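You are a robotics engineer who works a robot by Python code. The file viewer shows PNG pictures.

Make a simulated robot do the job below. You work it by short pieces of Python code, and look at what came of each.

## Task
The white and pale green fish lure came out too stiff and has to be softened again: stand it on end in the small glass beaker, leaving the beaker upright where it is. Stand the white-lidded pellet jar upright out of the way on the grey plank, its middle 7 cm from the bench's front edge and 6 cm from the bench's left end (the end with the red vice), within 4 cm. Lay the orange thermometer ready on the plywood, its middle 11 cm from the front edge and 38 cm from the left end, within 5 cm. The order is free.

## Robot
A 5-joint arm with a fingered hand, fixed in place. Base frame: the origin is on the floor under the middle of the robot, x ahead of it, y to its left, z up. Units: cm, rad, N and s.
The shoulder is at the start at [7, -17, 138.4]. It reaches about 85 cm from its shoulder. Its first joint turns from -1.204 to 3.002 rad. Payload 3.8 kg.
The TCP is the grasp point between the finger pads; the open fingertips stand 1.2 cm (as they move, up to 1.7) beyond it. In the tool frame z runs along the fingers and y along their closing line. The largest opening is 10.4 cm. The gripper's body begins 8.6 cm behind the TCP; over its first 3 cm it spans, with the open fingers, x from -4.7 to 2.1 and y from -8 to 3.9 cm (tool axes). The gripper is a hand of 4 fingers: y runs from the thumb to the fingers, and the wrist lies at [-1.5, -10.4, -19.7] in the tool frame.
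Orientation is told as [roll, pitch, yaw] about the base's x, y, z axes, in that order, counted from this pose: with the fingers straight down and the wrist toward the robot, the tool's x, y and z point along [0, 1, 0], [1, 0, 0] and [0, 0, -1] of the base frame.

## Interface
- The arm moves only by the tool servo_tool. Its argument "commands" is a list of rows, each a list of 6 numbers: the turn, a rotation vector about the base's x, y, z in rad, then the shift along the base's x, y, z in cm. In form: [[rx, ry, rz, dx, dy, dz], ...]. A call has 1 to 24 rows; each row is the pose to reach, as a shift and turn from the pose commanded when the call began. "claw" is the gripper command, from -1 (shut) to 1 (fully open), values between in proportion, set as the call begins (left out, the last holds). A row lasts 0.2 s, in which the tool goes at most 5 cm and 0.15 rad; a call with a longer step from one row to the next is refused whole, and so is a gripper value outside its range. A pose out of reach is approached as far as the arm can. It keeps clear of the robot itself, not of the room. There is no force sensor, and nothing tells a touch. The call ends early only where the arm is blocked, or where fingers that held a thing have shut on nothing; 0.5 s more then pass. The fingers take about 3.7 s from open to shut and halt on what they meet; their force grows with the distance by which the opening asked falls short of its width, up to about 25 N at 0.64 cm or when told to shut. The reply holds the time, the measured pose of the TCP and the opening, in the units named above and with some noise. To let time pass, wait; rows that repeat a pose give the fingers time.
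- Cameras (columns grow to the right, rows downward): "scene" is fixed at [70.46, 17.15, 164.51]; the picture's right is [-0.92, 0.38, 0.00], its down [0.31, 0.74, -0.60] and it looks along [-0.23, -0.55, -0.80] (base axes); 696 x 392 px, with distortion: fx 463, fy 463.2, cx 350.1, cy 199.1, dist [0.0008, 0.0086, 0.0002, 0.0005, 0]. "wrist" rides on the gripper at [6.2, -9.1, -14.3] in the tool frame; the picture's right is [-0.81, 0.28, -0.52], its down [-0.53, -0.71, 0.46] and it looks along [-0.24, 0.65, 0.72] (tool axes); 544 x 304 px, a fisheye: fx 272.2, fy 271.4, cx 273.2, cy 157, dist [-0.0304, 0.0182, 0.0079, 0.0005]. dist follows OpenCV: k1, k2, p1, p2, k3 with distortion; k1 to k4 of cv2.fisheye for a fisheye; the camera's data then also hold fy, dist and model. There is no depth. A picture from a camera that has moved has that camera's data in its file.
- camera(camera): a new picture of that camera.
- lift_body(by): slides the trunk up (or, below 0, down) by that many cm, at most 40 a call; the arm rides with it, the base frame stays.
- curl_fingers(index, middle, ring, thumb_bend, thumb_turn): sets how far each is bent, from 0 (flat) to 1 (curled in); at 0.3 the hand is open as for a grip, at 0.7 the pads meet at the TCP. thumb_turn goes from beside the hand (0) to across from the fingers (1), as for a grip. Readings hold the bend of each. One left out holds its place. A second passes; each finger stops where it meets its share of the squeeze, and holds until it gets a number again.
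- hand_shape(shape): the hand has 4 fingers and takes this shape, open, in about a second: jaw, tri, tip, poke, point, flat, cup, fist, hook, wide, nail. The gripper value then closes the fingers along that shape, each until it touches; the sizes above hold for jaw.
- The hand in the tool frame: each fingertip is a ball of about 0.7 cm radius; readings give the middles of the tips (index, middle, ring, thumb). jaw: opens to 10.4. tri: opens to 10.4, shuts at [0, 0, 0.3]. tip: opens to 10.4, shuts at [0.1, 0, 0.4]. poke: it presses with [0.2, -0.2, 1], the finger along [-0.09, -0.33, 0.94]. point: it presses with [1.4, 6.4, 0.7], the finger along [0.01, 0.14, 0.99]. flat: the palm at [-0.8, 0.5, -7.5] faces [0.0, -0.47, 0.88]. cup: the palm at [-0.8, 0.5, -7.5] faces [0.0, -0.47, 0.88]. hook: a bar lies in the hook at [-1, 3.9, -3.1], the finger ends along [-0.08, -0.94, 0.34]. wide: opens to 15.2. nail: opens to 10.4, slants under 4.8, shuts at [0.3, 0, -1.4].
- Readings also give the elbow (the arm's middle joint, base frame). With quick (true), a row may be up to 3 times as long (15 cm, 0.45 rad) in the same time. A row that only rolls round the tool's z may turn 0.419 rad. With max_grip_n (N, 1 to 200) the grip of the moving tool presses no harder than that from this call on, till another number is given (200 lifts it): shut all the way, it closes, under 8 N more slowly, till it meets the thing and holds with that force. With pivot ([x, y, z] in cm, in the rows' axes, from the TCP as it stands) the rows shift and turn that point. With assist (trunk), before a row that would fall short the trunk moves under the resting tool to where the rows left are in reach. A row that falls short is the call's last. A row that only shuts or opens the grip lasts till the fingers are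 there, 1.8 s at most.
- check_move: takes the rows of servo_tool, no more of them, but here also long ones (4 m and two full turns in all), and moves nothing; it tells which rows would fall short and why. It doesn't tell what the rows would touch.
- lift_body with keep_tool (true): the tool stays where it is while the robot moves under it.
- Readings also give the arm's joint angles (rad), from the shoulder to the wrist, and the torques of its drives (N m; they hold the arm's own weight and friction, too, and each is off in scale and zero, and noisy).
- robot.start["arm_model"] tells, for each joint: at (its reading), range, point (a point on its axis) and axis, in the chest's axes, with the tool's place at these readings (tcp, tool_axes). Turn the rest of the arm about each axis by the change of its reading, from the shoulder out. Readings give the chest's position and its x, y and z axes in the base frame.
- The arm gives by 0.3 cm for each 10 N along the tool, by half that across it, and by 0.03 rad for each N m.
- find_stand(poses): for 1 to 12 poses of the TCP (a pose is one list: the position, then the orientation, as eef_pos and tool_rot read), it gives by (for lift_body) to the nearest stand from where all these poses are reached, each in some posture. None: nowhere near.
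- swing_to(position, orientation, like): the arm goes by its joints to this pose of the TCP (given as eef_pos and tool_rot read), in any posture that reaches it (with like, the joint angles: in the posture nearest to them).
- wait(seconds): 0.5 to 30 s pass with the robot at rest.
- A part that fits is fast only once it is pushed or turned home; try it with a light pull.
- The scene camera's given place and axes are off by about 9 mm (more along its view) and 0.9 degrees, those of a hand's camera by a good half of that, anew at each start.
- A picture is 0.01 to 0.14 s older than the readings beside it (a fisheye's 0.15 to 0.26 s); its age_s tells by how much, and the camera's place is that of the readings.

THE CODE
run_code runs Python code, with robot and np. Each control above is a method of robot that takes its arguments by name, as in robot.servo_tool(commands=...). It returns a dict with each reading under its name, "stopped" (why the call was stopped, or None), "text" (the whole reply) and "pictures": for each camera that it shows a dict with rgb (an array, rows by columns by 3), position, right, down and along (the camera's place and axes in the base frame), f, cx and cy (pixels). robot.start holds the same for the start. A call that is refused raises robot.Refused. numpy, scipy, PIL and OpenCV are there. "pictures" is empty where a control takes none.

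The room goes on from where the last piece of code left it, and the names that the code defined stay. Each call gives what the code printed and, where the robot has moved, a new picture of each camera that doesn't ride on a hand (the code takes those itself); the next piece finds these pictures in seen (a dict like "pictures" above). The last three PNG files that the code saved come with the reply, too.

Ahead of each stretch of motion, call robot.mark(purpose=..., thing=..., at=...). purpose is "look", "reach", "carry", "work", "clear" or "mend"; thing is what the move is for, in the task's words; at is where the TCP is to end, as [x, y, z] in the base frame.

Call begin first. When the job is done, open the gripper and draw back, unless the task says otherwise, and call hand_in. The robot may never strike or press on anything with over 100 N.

Request:
begin()

```text
The code runs in /workdir/runs/start0.
t: 0.0
eef_pos: [42.66, -25.71, 105.98]
tool_rot: [-0.001, -0.001, -0.001]
opening: 10.36
shape: jaw
bend: [0.3, 0.3, 0.3, 0.3, 0.97]
fingertips: [[0.65, 5.82, 0.27], [-1.12, 5.85, 0.4], [-2.77, 5.9, -0.02], [-0.09, -5.94, 0.19]]
joint angles: [-0.923, 2.442, 0.0, 2.347, 0.0, -0.775, 2.442]
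joint torques: [10.0, 5.73, -0.2, 0.43, -0.01, -0.36, 0.08]
elbow: [29.75, -38.63, 151.87]
trunk travel left (down, up): [-83.6, 10.4]
chest position: [0.04, -0.05, 138.39]
chest axes: [[1.0, 0.0, -0.0001], [0.0, 1.0, 0.0002], [0.0001, -0.0002, 1.0]]
at 0 s; pictures: scene
```

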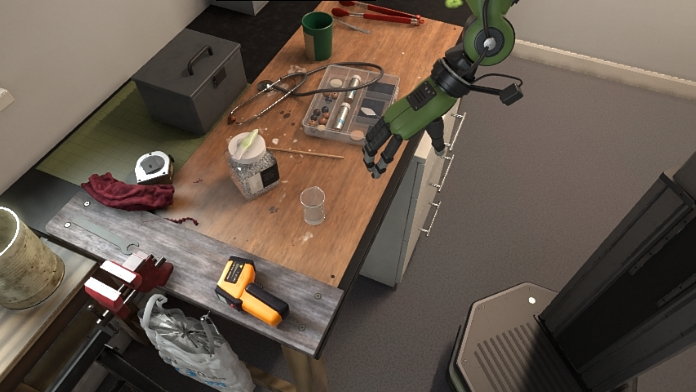

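```python
import numpy as np, cv2
from PIL import Image
s=robot.start
for k,v in s.items():
    if k not in('pictures',): print(k, v)
p=s['pictures']['scene']
print({k:v for k,v in p.items() if k!='rgb'})
im=Image.fromarray(p['rgb'])
im.resize((1392*1,784*1),Image.LANCZOS).save('a.png')
im.crop((200,100,400,350)).resize((1000,1250),Image.LANCZOS).save('b.png')
w=robot.camera(camera='wrist')
print(w['text'])
pw=w['pictures']['wrist']
print({k:v for k,v in pw.items() if k!='rgb'})
Image.fromarray(pw['rgb']).resize((1632,912),Image.LANCZOS).save('c.png')
```

```text
stopped None
text t: 0.0
eef_pos: [42.66, -25.71, 105.98]
tool_rot: [-0.001, -0.001, -0.001]
opening: 10.36
shape: jaw
bend: [0.3, 0.3, 0.3, 0.3, 0.97]
fingertips: [[0.65, 5.82, 0.27], [-1.12, 5.85, 0.4], [-2.77, 5.9, -0.02], [-0.09, -5.94, 0.19]]
joint angles: [-0.923, 2.442, 0.0, 2.347, 0.0, -0.775, 2.442]
joint torques: [10.0, 5.73, -0.2, 0.43, -0.01, -0.36, 0.08]
elbow: [29.75, -38.63, 151.87]
trunk travel left (down, up): [-83.6, 10.4]
chest position: [0.04, -0.05, 138.39]
chest axes: [[1.0, 0.0, -0.0001], [0.0, 1.0, 0.0002], [0.0001, -0.0002, 1.0]]
t 0.0
eef_pos [42.66, -25.71, 105.98]
tool_rot [-0.001, -0.001, -0.001]
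opening 10.36
shape jaw
bend [0.3, 0.3, 0.3, 0.3, 0.97]
fingertips [[0.65, 5.82, 0.27], [-1.12, 5.85, 0.4], [-2.77, 5.9, -0.02], [-0.09, -5.94, 0.19]]
joint angles [-0.923, 2.442, 0.0, 2.347, 0.0, -0.775, 2.442]
joint torques [10.0, 5.73, -0.2, 0.43, -0.01, -0.36, 0.08]
elbow [29.75, -38.63, 151.87]
trunk travel left (down, up) [-83.6, 10.4]
chest position [0.04, -0.05, 138.39]
chest axes [[1.0, 0.0, -0.0001], [0.0, 1.0, 0.0002], [0.0001, -0.0002, 1.0]]
arm_model {'at': [-0.9238, 2.44224, 0.0, 2.34712, 0.0, -0.7751, 2.44224], 'range': [[-1.15192, 2.96706], [-0.40143, 2.56563], [0.0, 0.0], [0.03491, 2.51327], [0.0, 0.0], [-2.00713, 2.00713], [-3.00197, 3.00197]], 'point': [[6.99, -10.01, 0.01], [6.99, -16.93, 0.01], [13.21, -23.48, 4.71], [29.51, -38.78, 13.31], [32.07, -36.05, 4.54], [32.12, -27.36, -12.67], [35.43, -27.36, -17.06]], 'axis': [[0.0, -1.0, 0.0002], [-0.6029, 0.0002, 0.7978], [0.0, 0.0, 0.0], [0.5136, 0.7653, 0.3879], [0.0, 0.0, 0.0], [0.5136, 0.7653, 0.3879], [0.6022, 0.0006, -0.7983]], 'slides': [False, False, False, False, False, False, False], 'tcp': [42.57, -25.85, -32.39], 'tool_axes': [[-0.0005, 1.0, 0.0004], [1.0, 0.0005, 0.0005], [0.0005, 0.0004, -1.0]]}
{'position': array([ 70.46,  17.15, 164.51]), 'right': array([-0.9233,  0.3841,  0.    ]), 'down': array([ 0.308 ,  0.7402, -0.5976]), 'along': array([-0.2296, -0.5518, -0.8018]), 'f': 463.0, 'cx': 350.1, 'cy': 199.1, 'fy': 463.2, 'dist': array([0.0008, 0.0086, 0.0002, 0.0005, 0.    ]), 'model': 'radial', 'age_s': 0.079}
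taken
{'position': array([ 33.29, -19.65, 120.32]), 'right': array([ 0.2747, -0.8118,  0.5154]), 'down': array([-0.7137, -0.5313, -0.4566]), 'along': array([ 0.6444, -0.2425, -0.7252]), 'f': 272.2, 'cx': 273.2, 'cy': 157.0, 'fy': 271.4, 'dist': array([-0.0304,  0.0182,  0.0079,  0.0005]), 'model': 'fisheye', 'age_s': 0.199}
at 0 s; pictures: a.png, b.png, c.png
```

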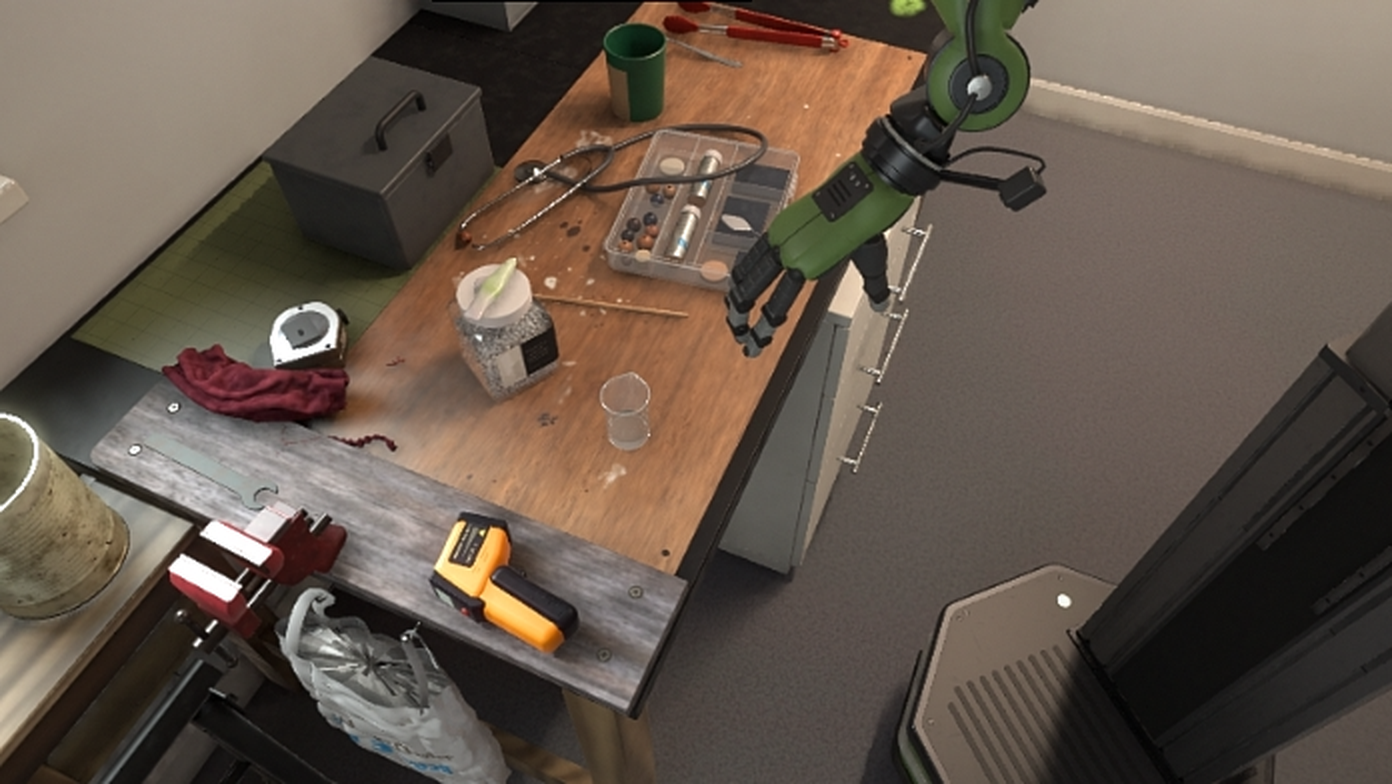

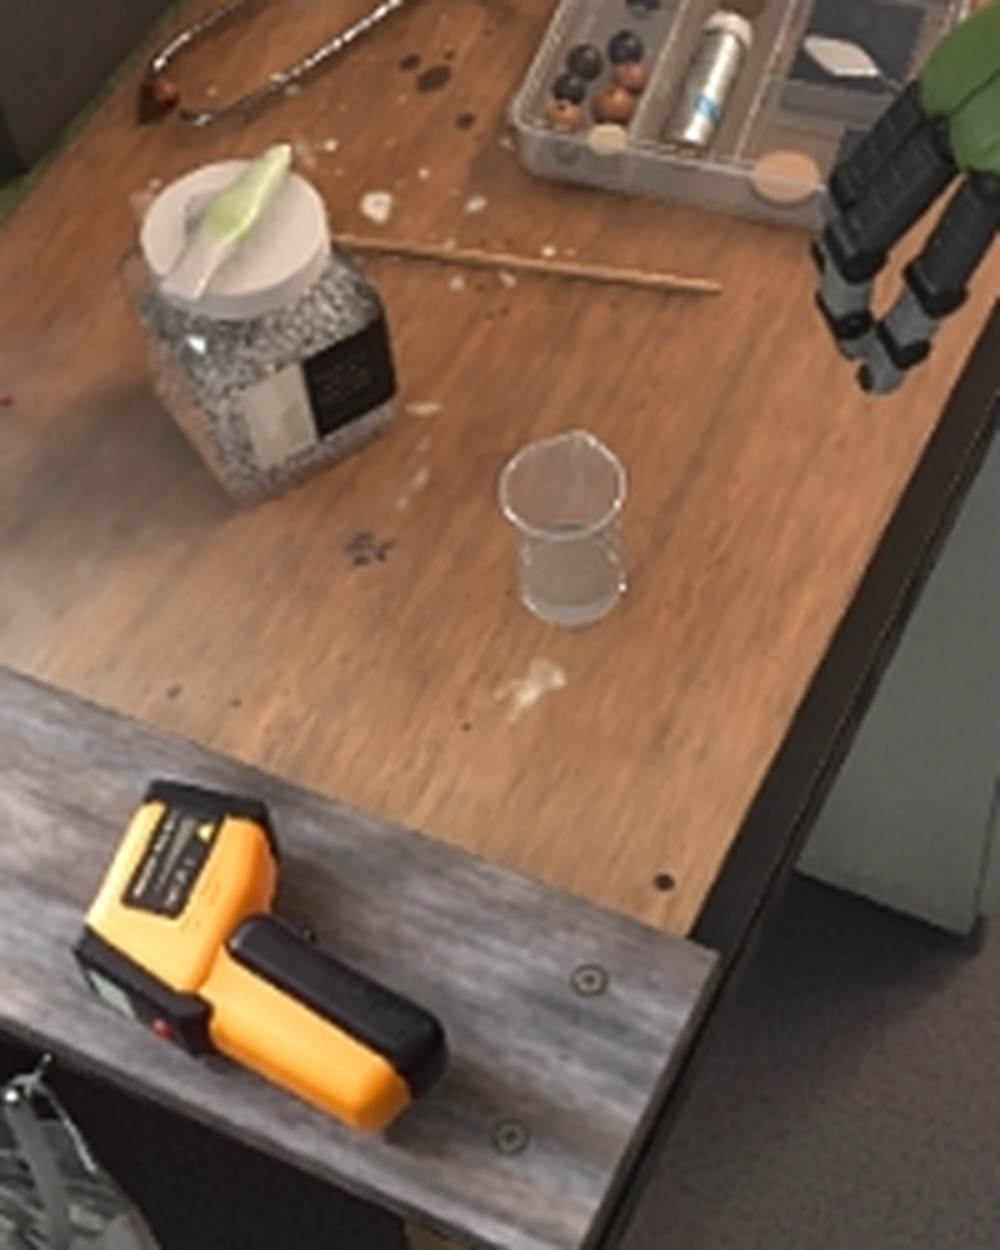

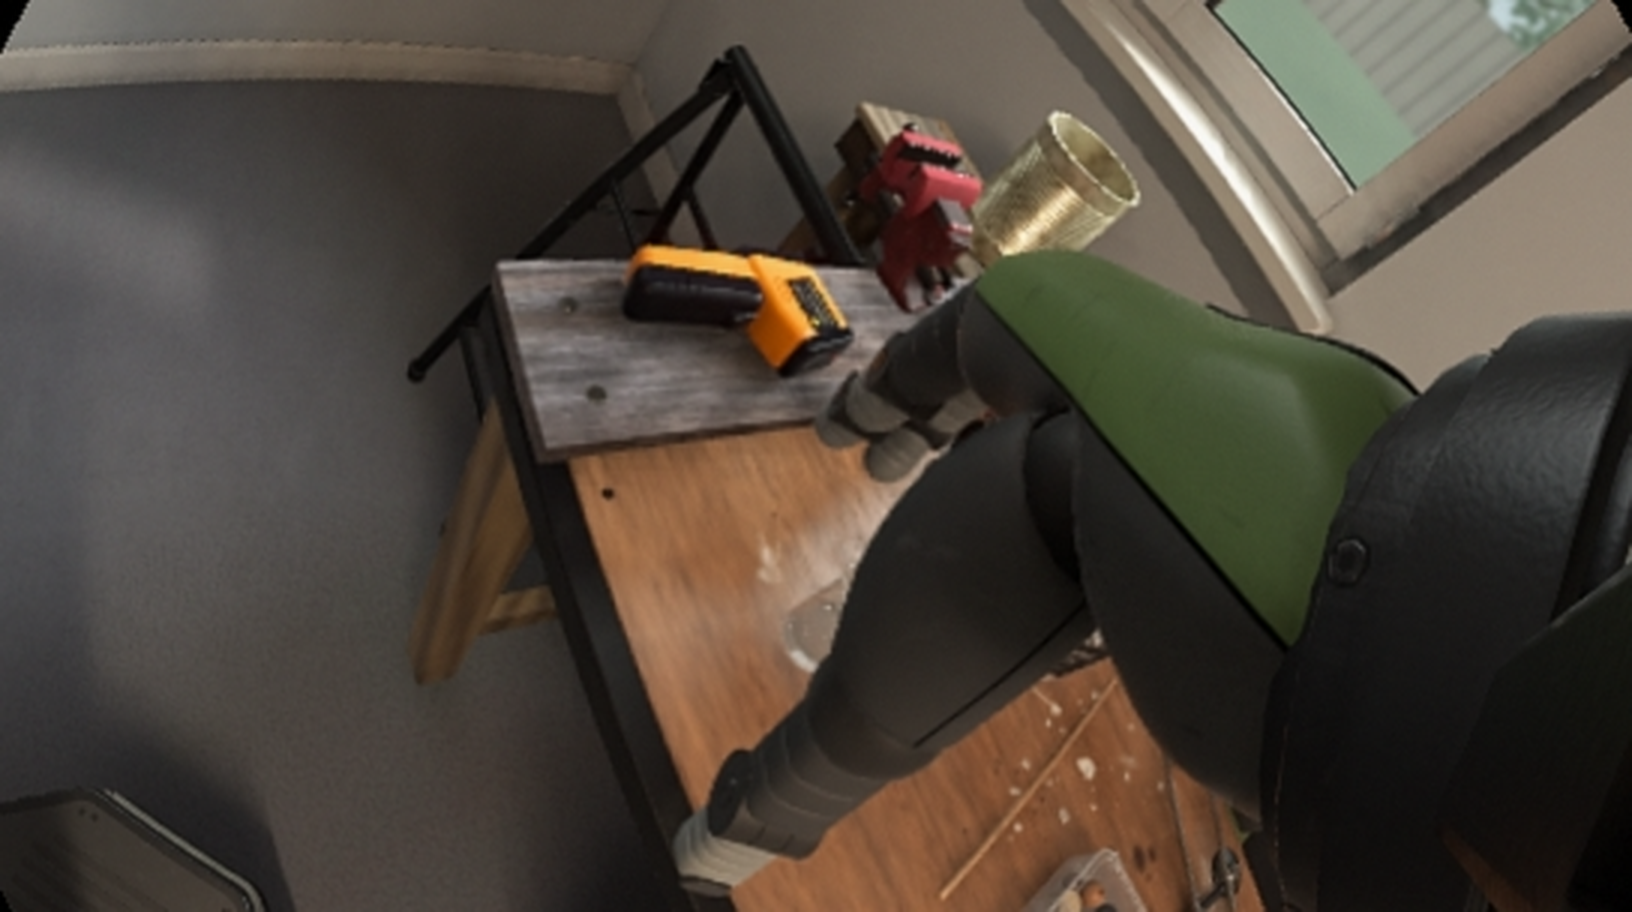

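```python
from scipy.spatial.transform import Rotation as Rot
def KD(p): return np.array([[p['f'],0,p['cx']],[0,p['fy'],p['cy']],[0,0,1.]]), np.array(p['dist'],float)
def Rc(p): return np.array([p['right'],p['down'],p['along']],float).T
def ray(p,uv):
    K,D=KD(p); a=np.array(uv,float).reshape(1,1,2)
    n=(cv2.fisheye.undistortPoints(a,K,D) if p['model']=='fisheye' else cv2.undistortPoints(a,K,D)).ravel()
    d=Rc(p)@np.array([n[0],n[1],1]); return np.array(p['position'],float), d/np.linalg.norm(d)
def proj(p,P):
    K,D=KD(p); P=np.atleast_2d(np.array(P,float)); q=(P-p['position'])@Rc(p)
    if p['model']=='fisheye': uv,_=cv2.fisheye.projectPoints(q.reshape(-1,1,3),np.zeros(3),np.zeros(3),K,D)
    else: uv,_=cv2.projectPoints(q.reshape(-1,1,3),np.zeros(3),np.zeros(3),K,D)
    return uv.reshape(-1,2)
def onz(p,uv,z):
    o,d=ray(p,uv); return o+d*(z-o[2])/d[2]
def tri(obs):
    A=np.zeros((3,3));b=np.zeros(3);rs=[ray(p,uv) for p,uv in obs]
    for o,d in rs:
        M=np.eye(3)-np.outer(d,d);A+=M;b+=M@o
    X=np.linalg.solve(A,b)
    return X,[np.linalg.norm(np.cross(X-o,d)) for o,d in rs]
def crop(p,box,sc,name,pts=None,grid=10):
    rgb=p['rgb'] if isinstance(p,dict) else p
    x0,y0,x1,y1=box
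    a=cv2.resize(np.ascontiguousarray(rgb[y0:y1,x0:x1]),None,fx=sc,fy=sc,interpolation=cv2.INTER_CUBIC)
    T=lambda u,v:(int(round((u-x0+.5)*sc-.5)),int(round((v-y0+.5)*sc-.5)))
    if grid:
        for u in range((x0//grid+1)*grid,x1,grid):
            x,_=T(u,0); cv2.line(a,(x,0),(x,8),(0,255,255),1); cv2.putText(a,str(u),(x-12,20),0,0.4,(0,255,255),1)
            for v in range((y0//grid+1)*grid,y1,grid): cv2.circle(a,T(u,v),1,(0,255,255),-1)
        for v in range((y0//grid+1)*grid,y1,grid):
            _,y=T(0,v); cv2.putText(a,str(v),(0,y+4),0,0.4,(0,255,255),1)
    if pts is not None:
        for u,v in pts:
            if abs(u)<5000 and abs(v)<5000: cv2.circle(a,T(u,v),2,(255,0,0),-1)
    Image.fromarray(a).save(name)
S0=p;W0=pw
# average several pictures for less grain
def avg(cam,n=6):
    ps=[robot.camera(camera=cam)['pictures'][cam] for _ in range(n)]
    q=dict(ps[-1]); q['rgb']=np.mean([x['rgb'].astype(float) for x in ps],0).round().astype(np.uint8)
    for k in('position','right','down','along'): q[k]=np.mean([x[k] for x in ps],0)
    return q
S0=avg('scene');W0=avg('wrist')
crop(S0,(200,230,370,370),8,'a.png')
crop(W0,(150,60,320,190),8,'b.png')
crop(S0,(215,115,345,235),10,'c.png')
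```

```text
at 0 s; pictures: a.png, b.png, c.png
```

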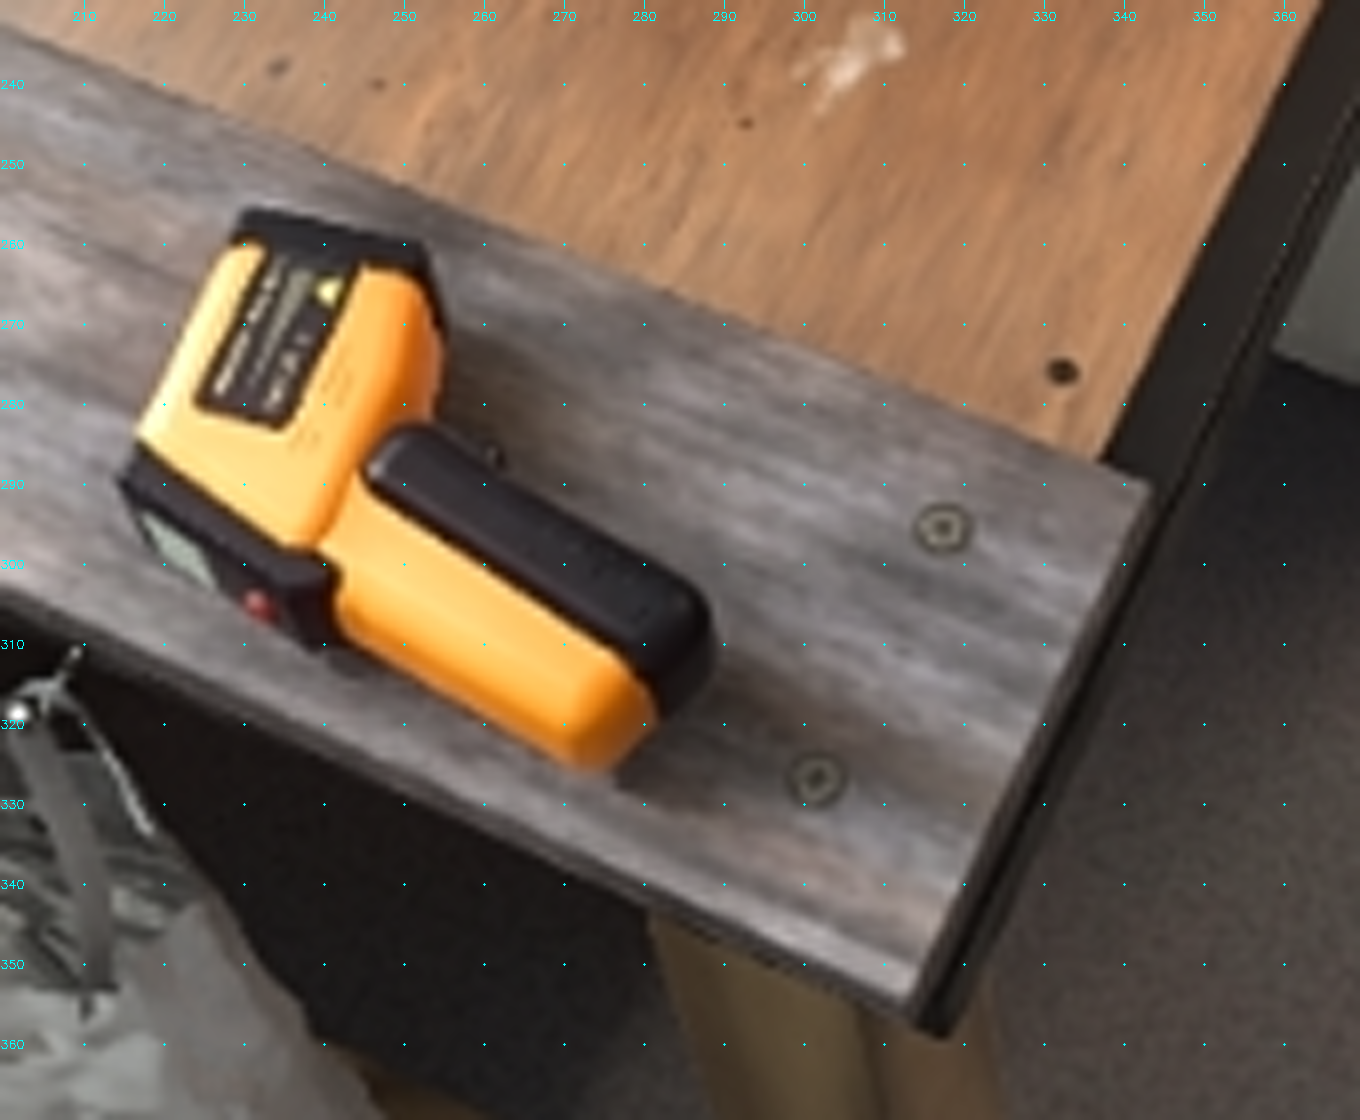

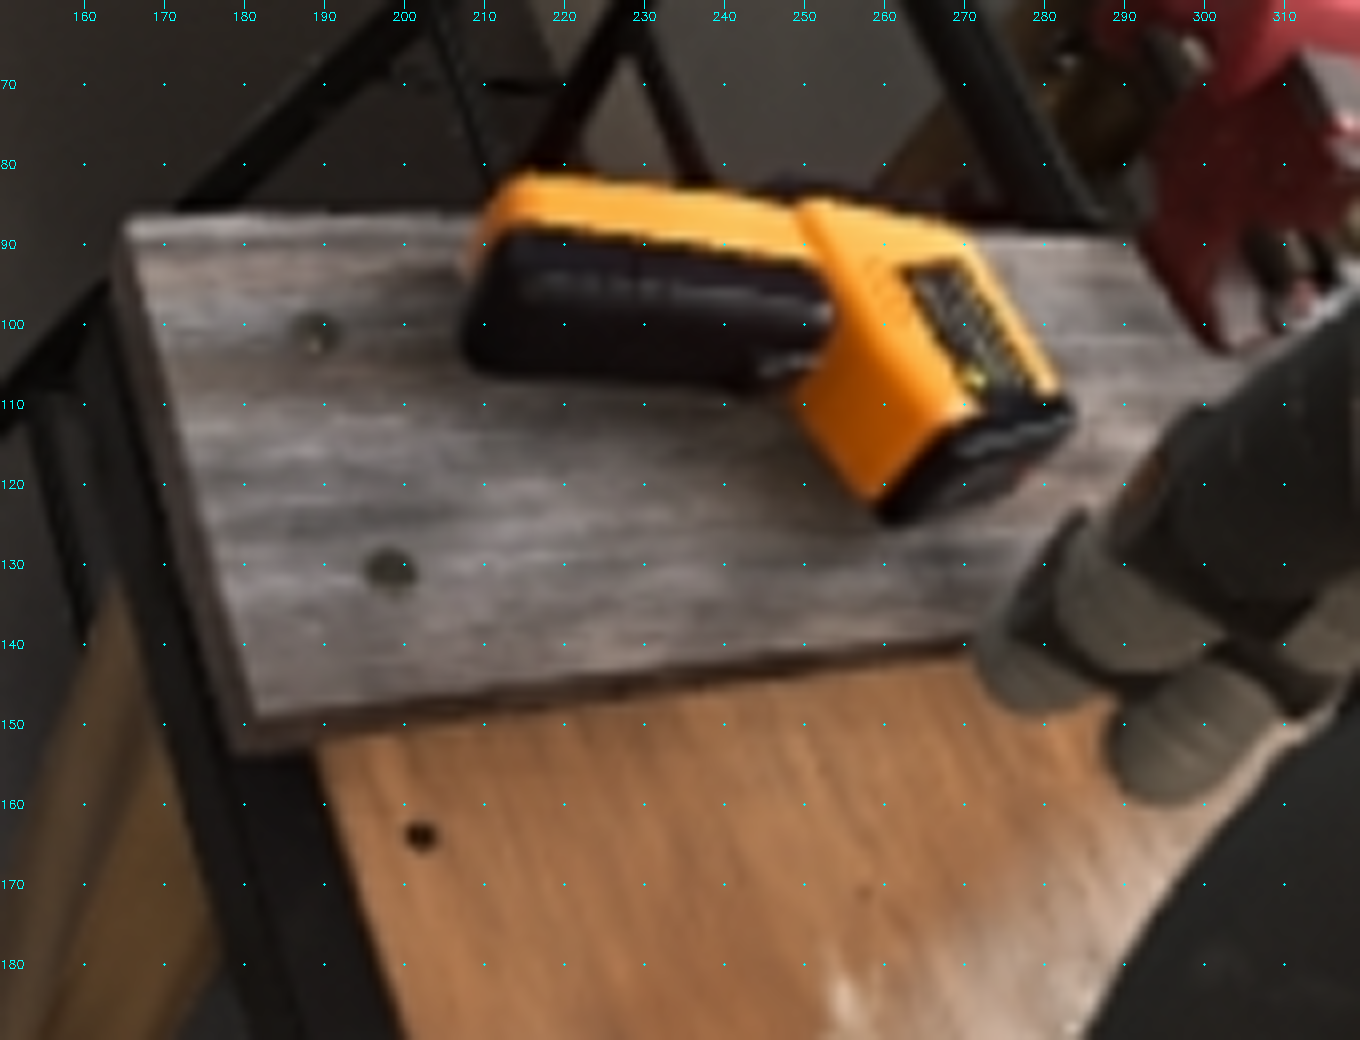

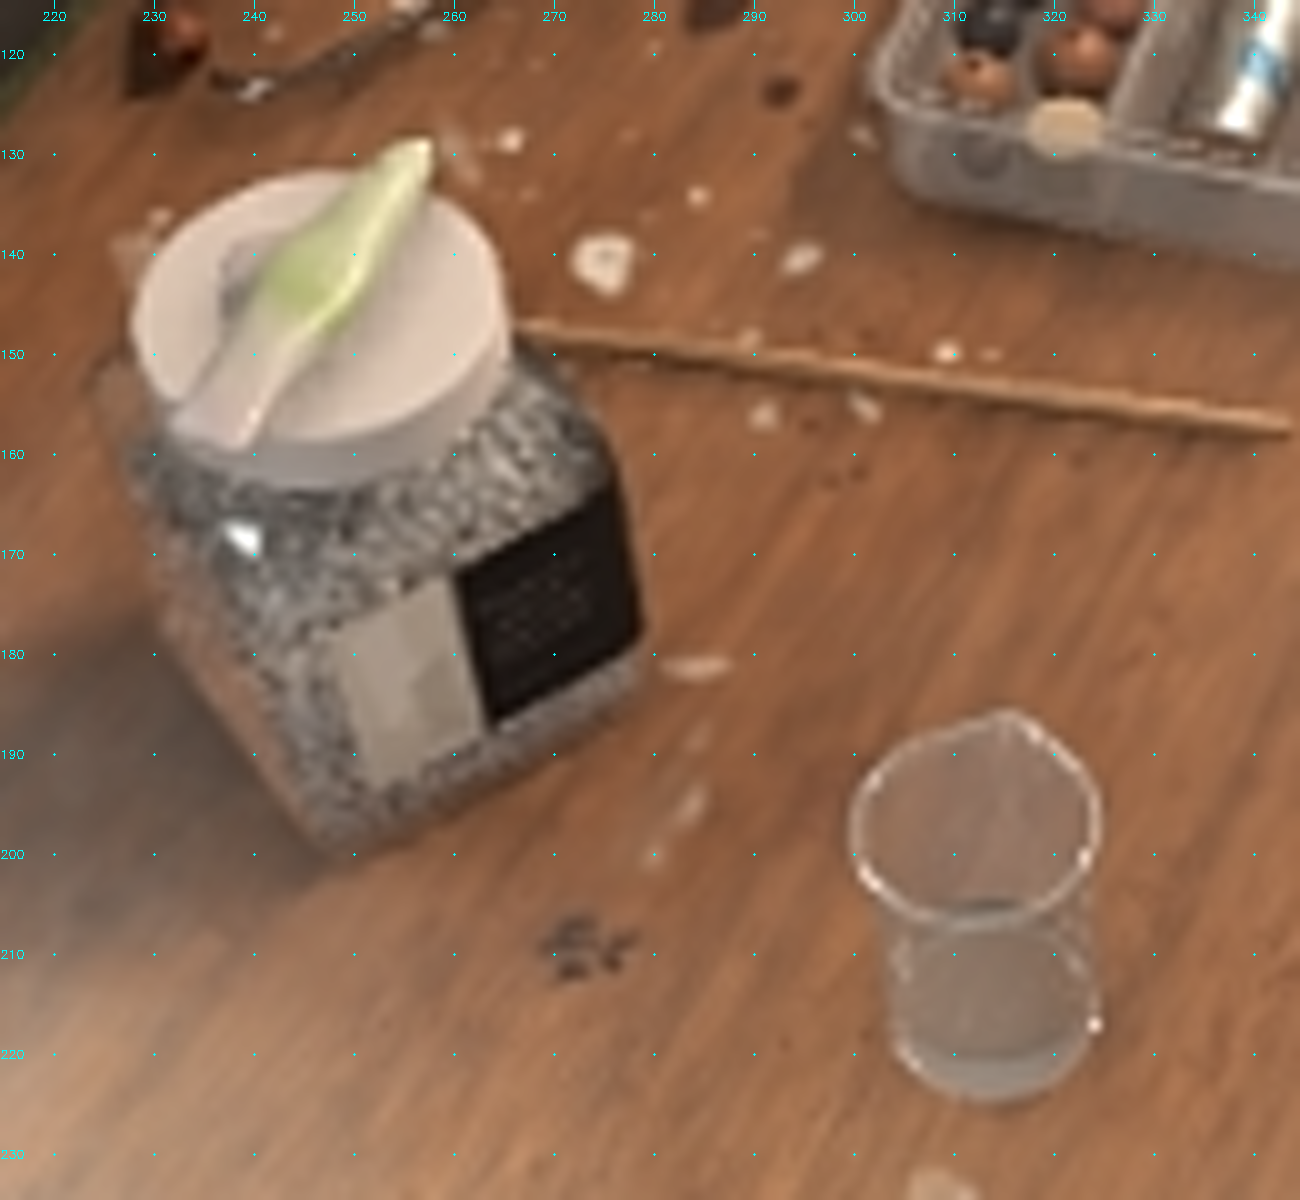

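```python
M={'screw1':((317.2,295.5),(198.3,130.5)),'screw2':((301.5,327),(189,101)),'dot':((332.2,275.8),(202.2,164)),
'cornerL':((312.5,354.3),(165.3,86.8)),'cornerR':((343,290.3),(181.3,149.3)),'dot2':((292.7,244.8),(257.5,171)),
'stickend':((343.5,157.5),(314.5,298.5)),'whiteblob':((275,141),(362,256)),'tri':((240.6,266),(271.7,106.7))}
for k,(a,b) in M.items():
    X,e=tri([(S0,a),(W0,b)]);print(k,X.round(2),np.round(e,2))
crop(W0,(220,170,430,304),7,'a.png')
crop(S0,(340,60,480,200),8,'b.png')
def Rtool(rpy): return Rot.from_euler('xyz',rpy).as_matrix()@np.array([[0,1,0],[1,0,0],[0,0,-1.]]).T
tips=np.array(s['eef_pos'])+np.array(s['fingertips'])@Rtool(s['tool_rot']).T
print(tips,proj(S0,tips),proj(W0,tips))
crop(S0,(340,60,480,200),8,'b.png',proj(S0,tips))
crop(W0,(200,110,430,304),6,'a.png',proj(W0,tips))
```

```text
screw1 [ 61.46 -18.58  84.74] [0.91 0.91]
screw2 [ 66.08 -14.13  84.43] [0.9 0.9]
dot [ 57.22 -22.04  83.31] [0.86 0.86]
cornerL [65.89 -8.93 84.31] [0.84 0.84]
cornerR [ 56.62 -17.92  84.56] [0.81 0.81]
dot2 [ 62.17 -31.31  83.28] [1.09 1.09]
stickend [ 44.44 -48.35  84.4 ] [1. 1.]
whiteblob [ 57.42 -60.12  83.03] [1.43 1.43]
tri [ 72.99 -27.57  88.3 ] [1.11 1.11]
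[[ 48.48091456 -25.06609092 105.71517027]
 [ 48.50927263 -26.83624927 105.5869704 ]
 [ 48.55720135 -28.4858772  106.00866998]
 [ 36.72010566 -25.7942501  105.78415019]] [[375.11640805 181.41357317]
 [370.4949769  174.25022557]
 [366.27674098 165.67226329]
 [436.54382901 157.30743294]] [[286.25147061 140.8256859 ]
 [302.71124636 153.14938041]
 [321.22860209 160.99405335]
 [245.96005367 286.63080205]]
at 0 s; pictures: b.png, a.png
```

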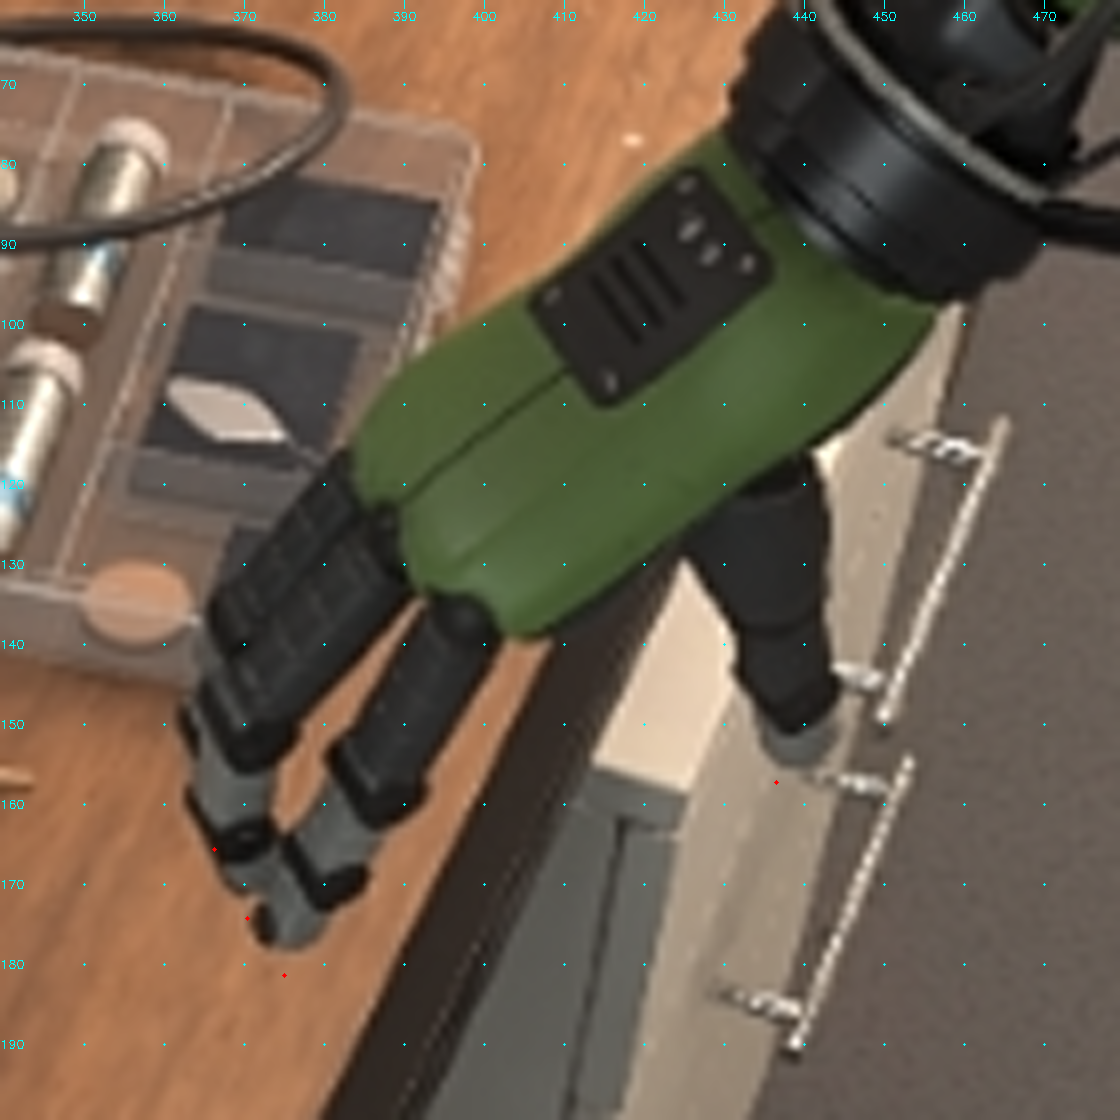

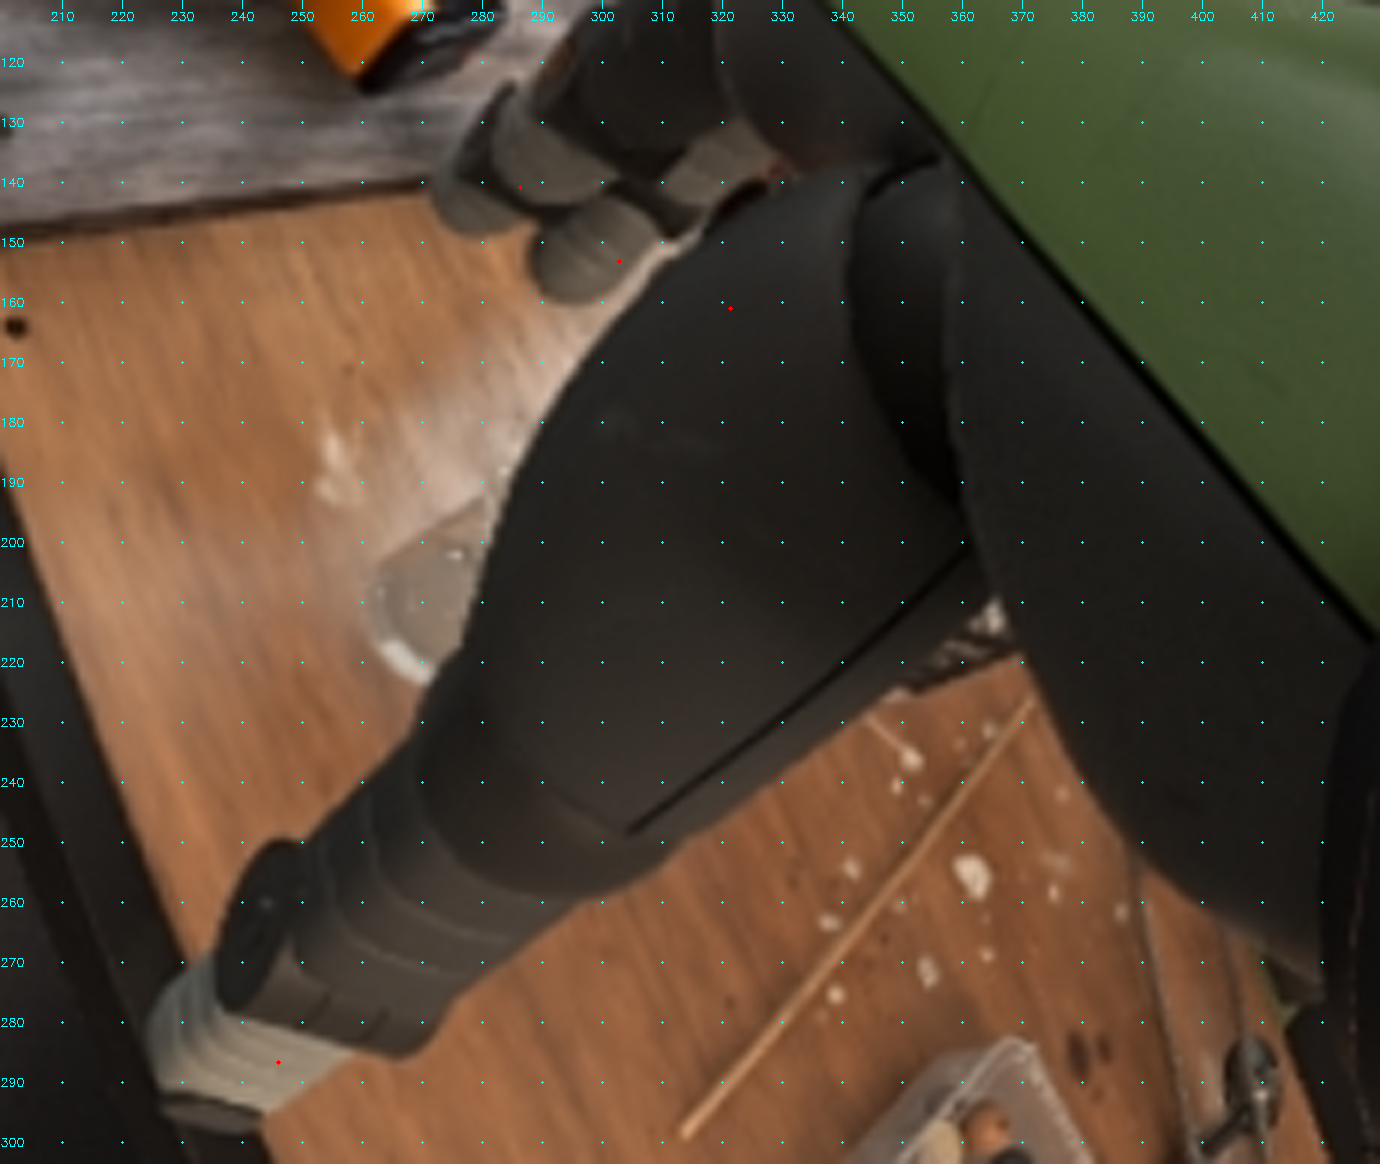

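```python
from scipy.optimize import least_squares
def corr(p,x):
    q=dict(p);R=Rc(p)
    # orthonormalise
    U,_,Vt=np.linalg.svd(R);R=U@Vt
    q['position']=np.array(p['position'])+R@x[:3]
    R2=R@Rot.from_rotvec(x[3:6]).as_matrix()
    q['right'],q['down'],q['along']=R2.T
    return q
PTS={k:[(S0,a),(W0,b)] for k,(a,b) in M.items()}
PTS['stickend']=[(S0,(343.5,157.5)),(W0,(313.5,299))]
PTS['whiteblob']=[(S0,(275,141)),(W0,(361.7,255.5))]
PTS['w2']=[(S0,(309.3,149.8)),(W0,(339,275.5))]
PTS['w3']=[(S0,(294.7,140.4)),(W0,(354.3,271.5))]
PTS['w4']=[(S0,(284.4,134.1)),(W0,(364.2,268.8))]
PTS['w5']=[(S0,(265.7,128.6)),(W0,(386.6,261.7))]
PTS['w6']=[(S0,(291,156.2)),(W0,(341.6,254.4))]
PTS['w7']=[(S0,(301.2,155.3)),(W0,(338,263.3))]
PLY=['dot','dot2','whiteblob','w2','w3','w4','w5','w6','w7'];PLK=['screw1','screw2','cornerL','cornerR']
KNOWN=[(S0,(376,173.3),tips[0],1.5),(S0,(439,150.5),tips[3],1.5),(S0,(371.5,166.5),tips[1],2.5),
       (W0,(280,141),tips[0],2),(W0,(296,152),tips[1],1.5),(W0,(237,285),tips[3],3)]
def BA(verbose=True):
    global XS,XW,P3,ZPLY,ZPLK
    names=list(PTS)
    x0=np.concatenate([np.zeros(12),[83.3,84.5]]+[tri(PTS[k])[0] for k in names])
    def C(p,x): return corr(p,x[6:12] if p['model']=='fisheye' else x[:6])
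    def res(x,pr=False):
        r=[x[:3]/[.5,.5,.8],x[3:6]/0.009,x[6:9]/[.3,.3,.45],x[9:12]/0.0055]
        cache={}
        def G(p):
            if id(p) not in cache: cache[id(p)]=C(p,x)
            return cache[id(p)]
        for i,k in enumerate(names):
            X=x[14+3*i:17+3*i];e=[]
            for p,uv in PTS[k]:
                d=(proj(G(p),X)[0]-uv);r.append(d/0.6);e.append(d.round(1).tolist())
            if k in PLY:r.append([(X[2]-x[12])/0.05])
            if k in PLK:r.append([(X[2]-x[13])/0.07])
            if pr:print(k,X.round(2),e)
        for p,uv,X,sg in KNOWN:
            d=proj(G(p),X)[0]-uv;r.append(d/sg)
            if pr:print('known',d.round(1))
        return np.concatenate(r)
    o=least_squares(res,x0,loss='soft_l1',f_scale=2,x_scale='jac');x=o.x
    XS,XW,ZPLY,ZPLK=x[:6],x[6:12],x[12],x[13]
    P3={k:x[14+3*i:17+3*i] for i,k in enumerate(names)}
    if verbose: res(x,True)
    sd=np.sqrt(np.diag(np.linalg.inv(o.jac.T@o.jac)))
    print('XS',XS.round(3),'XW',XW.round(3),'z',ZPLY,ZPLK,'cost',o.cost);print('sd',sd[:17].round(3))
def CC(p): return corr(p,XW if p['model']=='fisheye' else XS)
BA()
```

```text
screw1 [ 62.24 -18.38  83.29] [[-0.1, 0.3], [0.0, 0.4]]
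screw2 [ 66.84 -13.77  83.27] [[-0.0, 0.0], [0.0, 0.0]]
dot [ 57.92 -21.94  81.79] [[-0.0, -0.1], [-0.1, -0.1]]
cornerL [66.61 -8.46 83.26] [[0.0, -0.1], [-0.0, -0.1]]
cornerR [ 57.27 -17.69  83.25] [[0.1, -0.3], [-0.0, -0.3]]
dot2 [ 62.95 -31.4   81.79] [[0.1, 0.2], [0.2, 0.0]]
stickend [ 44.78 -49.29  82.26] [[-0.2, -0.4], [-0.3, -0.1]]
whiteblob [ 58.06 -60.4   81.79] [[0.2, 0.3], [0.4, -0.1]]
tri [ 73.8  -27.45  87.28] [[0.0, 0.1], [0.1, 0.0]]
w2 [ 51.35 -54.68  81.8 ] [[0.0, 0.3], [0.2, 0.1]]
w3 [ 53.64 -58.8   81.79] [[0.0, 0.4], [0.3, 0.1]]
w4 [ 55.29 -61.75  81.79] [[0.1, 0.3], [0.4, 0.0]]
w5 [ 58.74 -66.5   81.8 ] [[-0.2, -3.5], [-7.5, -0.2]]
w6 [ 55.97 -54.38  81.79] [[0.1, 0.3], [0.3, 0.0]]
w7 [ 53.7  -53.79  81.8 ] [[-0.1, 0.2], [0.1, 0.2]]
known [ 0.1 -0.1]
known [-0.9 -0.7]
known [ 0.1 -0.5]
known [-0.5 -0.8]
known [0.  0.5]
known [ 0.7 -0.1]
XS [-0.043  0.274  0.254 -0.015 -0.001 -0.012] XW [ 0.419  0.032 -0.097 -0.001  0.005  0.001] z 81.79377217272031 83.26670653648382 cost 36.71967547199062
sd [0.383 0.388 0.714 0.005 0.005 0.006 0.135 0.128 0.227 0.005 0.005 0.004
 0.427 0.398 0.286 0.195 0.4  ]
at 0 s; pictures: none, as the robot has not moved
```

```python
PTS['w5']=[(S0,(265.7,128.6)),(W0,(375.5,258.3))]
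del PTS['w5'];PLY.remove('w5')
BA()
Sc=CC(S0)
cL,cR=P3['cornerL'],P3['cornerR']
# front edge direction from far plywood edge
e1=onz(Sc,(337.3,286),ZPLY);e2=onz(Sc,(408,140.5),ZPLY)
ua=(e2-e1);ua/=np.linalg.norm(ua);print('along',ua,np.degrees(np.arctan2(ua[1],ua[0])))
l2=onz(Sc,(200,303),ZPLK);d=l2-cL;print('left edge',d/np.linalg.norm(d))
ub=np.array([-ua[1],ua[0],0]);print(ub)
def B2W(left,front,z): 
    P=cL+ua*left+ub*front;P[2]=z;return P
def W2B(P): d=np.array(P)-cL;return np.array([d@ua,d@ub,P[2]])
def ortho(p,z,name,lr=(-8,75),fr=(-8,50),sc=16,marks=[]):
    L=np.arange(lr[0],lr[1],1/sc);F=np.arange(fr[1],fr[0],-1/sc)
    LL,FF=np.meshgrid(L,F);P=cL+LL[...,None]*ua+FF[...,None]*ub;P[...,2]=z
    uv=proj(p,P.reshape(-1,3)).reshape(*LL.shape,2).astype(np.float32)
    a=cv2.remap(p['rgb'],uv[...,0],uv[...,1],cv2.INTER_CUBIC)
    T=lambda l,f:(int((l-lr[0])*sc),int((fr[1]-f)*sc))
    for l in range(-5,100,5):
        cv2.putText(a,str(l),(T(l,0)[0]-8,a.shape[0]-5),0,.45,(0,255,255))
        for f in range(-5,60,5): cv2.circle(a,T(l,f),1,(0,255,255),-1)
    for f in range(-5,60,5): cv2.putText(a,str(f),(0,T(0,f)[1]+4),0,.45,(0,255,255))
    for l,f,r in marks: cv2.circle(a,T(l,f),int(r*sc),(255,0,0),1)
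    Image.fromarray(a).save(name)
ortho(Sc,ZPLY,'a.png',marks=[(38,11,5),(6,7,4)])
ortho(Sc,ZPLK+3.5,'b.png',lr=(-5,20),fr=(-2,28),sc=36)
ortho(CC(W0),ZPLK+3.5,'c.png',lr=(-5,20),fr=(-2,28),sc=36)
```

```text
screw1 [ 62.22 -18.41  83.29] [[-0.1, 0.4], [0.1, 0.4]]
screw2 [ 66.82 -13.8   83.27] [[-0.0, 0.0], [0.0, 0.0]]
dot [ 57.91 -21.98  81.76] [[-0.1, -0.1], [-0.1, -0.0]]
cornerL [66.58 -8.5  83.26] [[0.0, -0.1], [-0.0, -0.1]]
cornerR [ 57.25 -17.72  83.25] [[0.2, -0.3], [0.0, -0.3]]
dot2 [ 62.96 -31.45  81.76] [[0.0, 0.1], [0.1, 0.1]]
stickend [ 44.79 -49.43  82.18] [[-0.2, -0.5], [-0.4, -0.1]]
whiteblob [ 58.08 -60.51  81.76] [[0.2, 0.1], [0.2, -0.1]]
tri [ 73.79 -27.47  87.29] [[-0.0, -0.0], [-0.0, -0.0]]
w2 [ 51.37 -54.79  81.76] [[-0.0, 0.1], [0.1, 0.1]]
w3 [ 53.66 -58.92  81.76] [[0.0, 0.2], [0.2, 0.1]]
w4 [ 55.32 -61.87  81.76] [[0.1, 0.1], [0.1, -0.1]]
w6 [ 55.99 -54.48  81.76] [[0.1, 0.1], [0.1, -0.0]]
w7 [ 53.72 -53.89  81.76] [[-0.1, 0.0], [-0.1, 0.1]]
known [0.3 0.1]
known [-0.5 -0.4]
known [ 0.3 -0.3]
known [-0.3 -0.8]
known [0.2 0.5]
known [ 1.1 -0.4]
XS [-0.059  0.223  0.324 -0.015 -0.001 -0.014] XW [ 0.362  0.018 -0.145 -0.002  0.007 -0.   ] z 81.76033081916891 83.26714323018071 cost 6.261511993034406
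sd [0.383 0.385 0.72  0.005 0.005 0.006 0.141 0.129 0.228 0.005 0.005 0.004
 0.431 0.401 0.289 0.2   0.403]
along [-0.7096756 -0.7045286  0.       ] -135.20852699167813
left edge [ 6.98665293e-01 -7.15448646e-01  2.05664859e-04]
[ 0.7045286 -0.7096756  0.       ]
at 0 s; pictures: a.png, b.png, c.png
```

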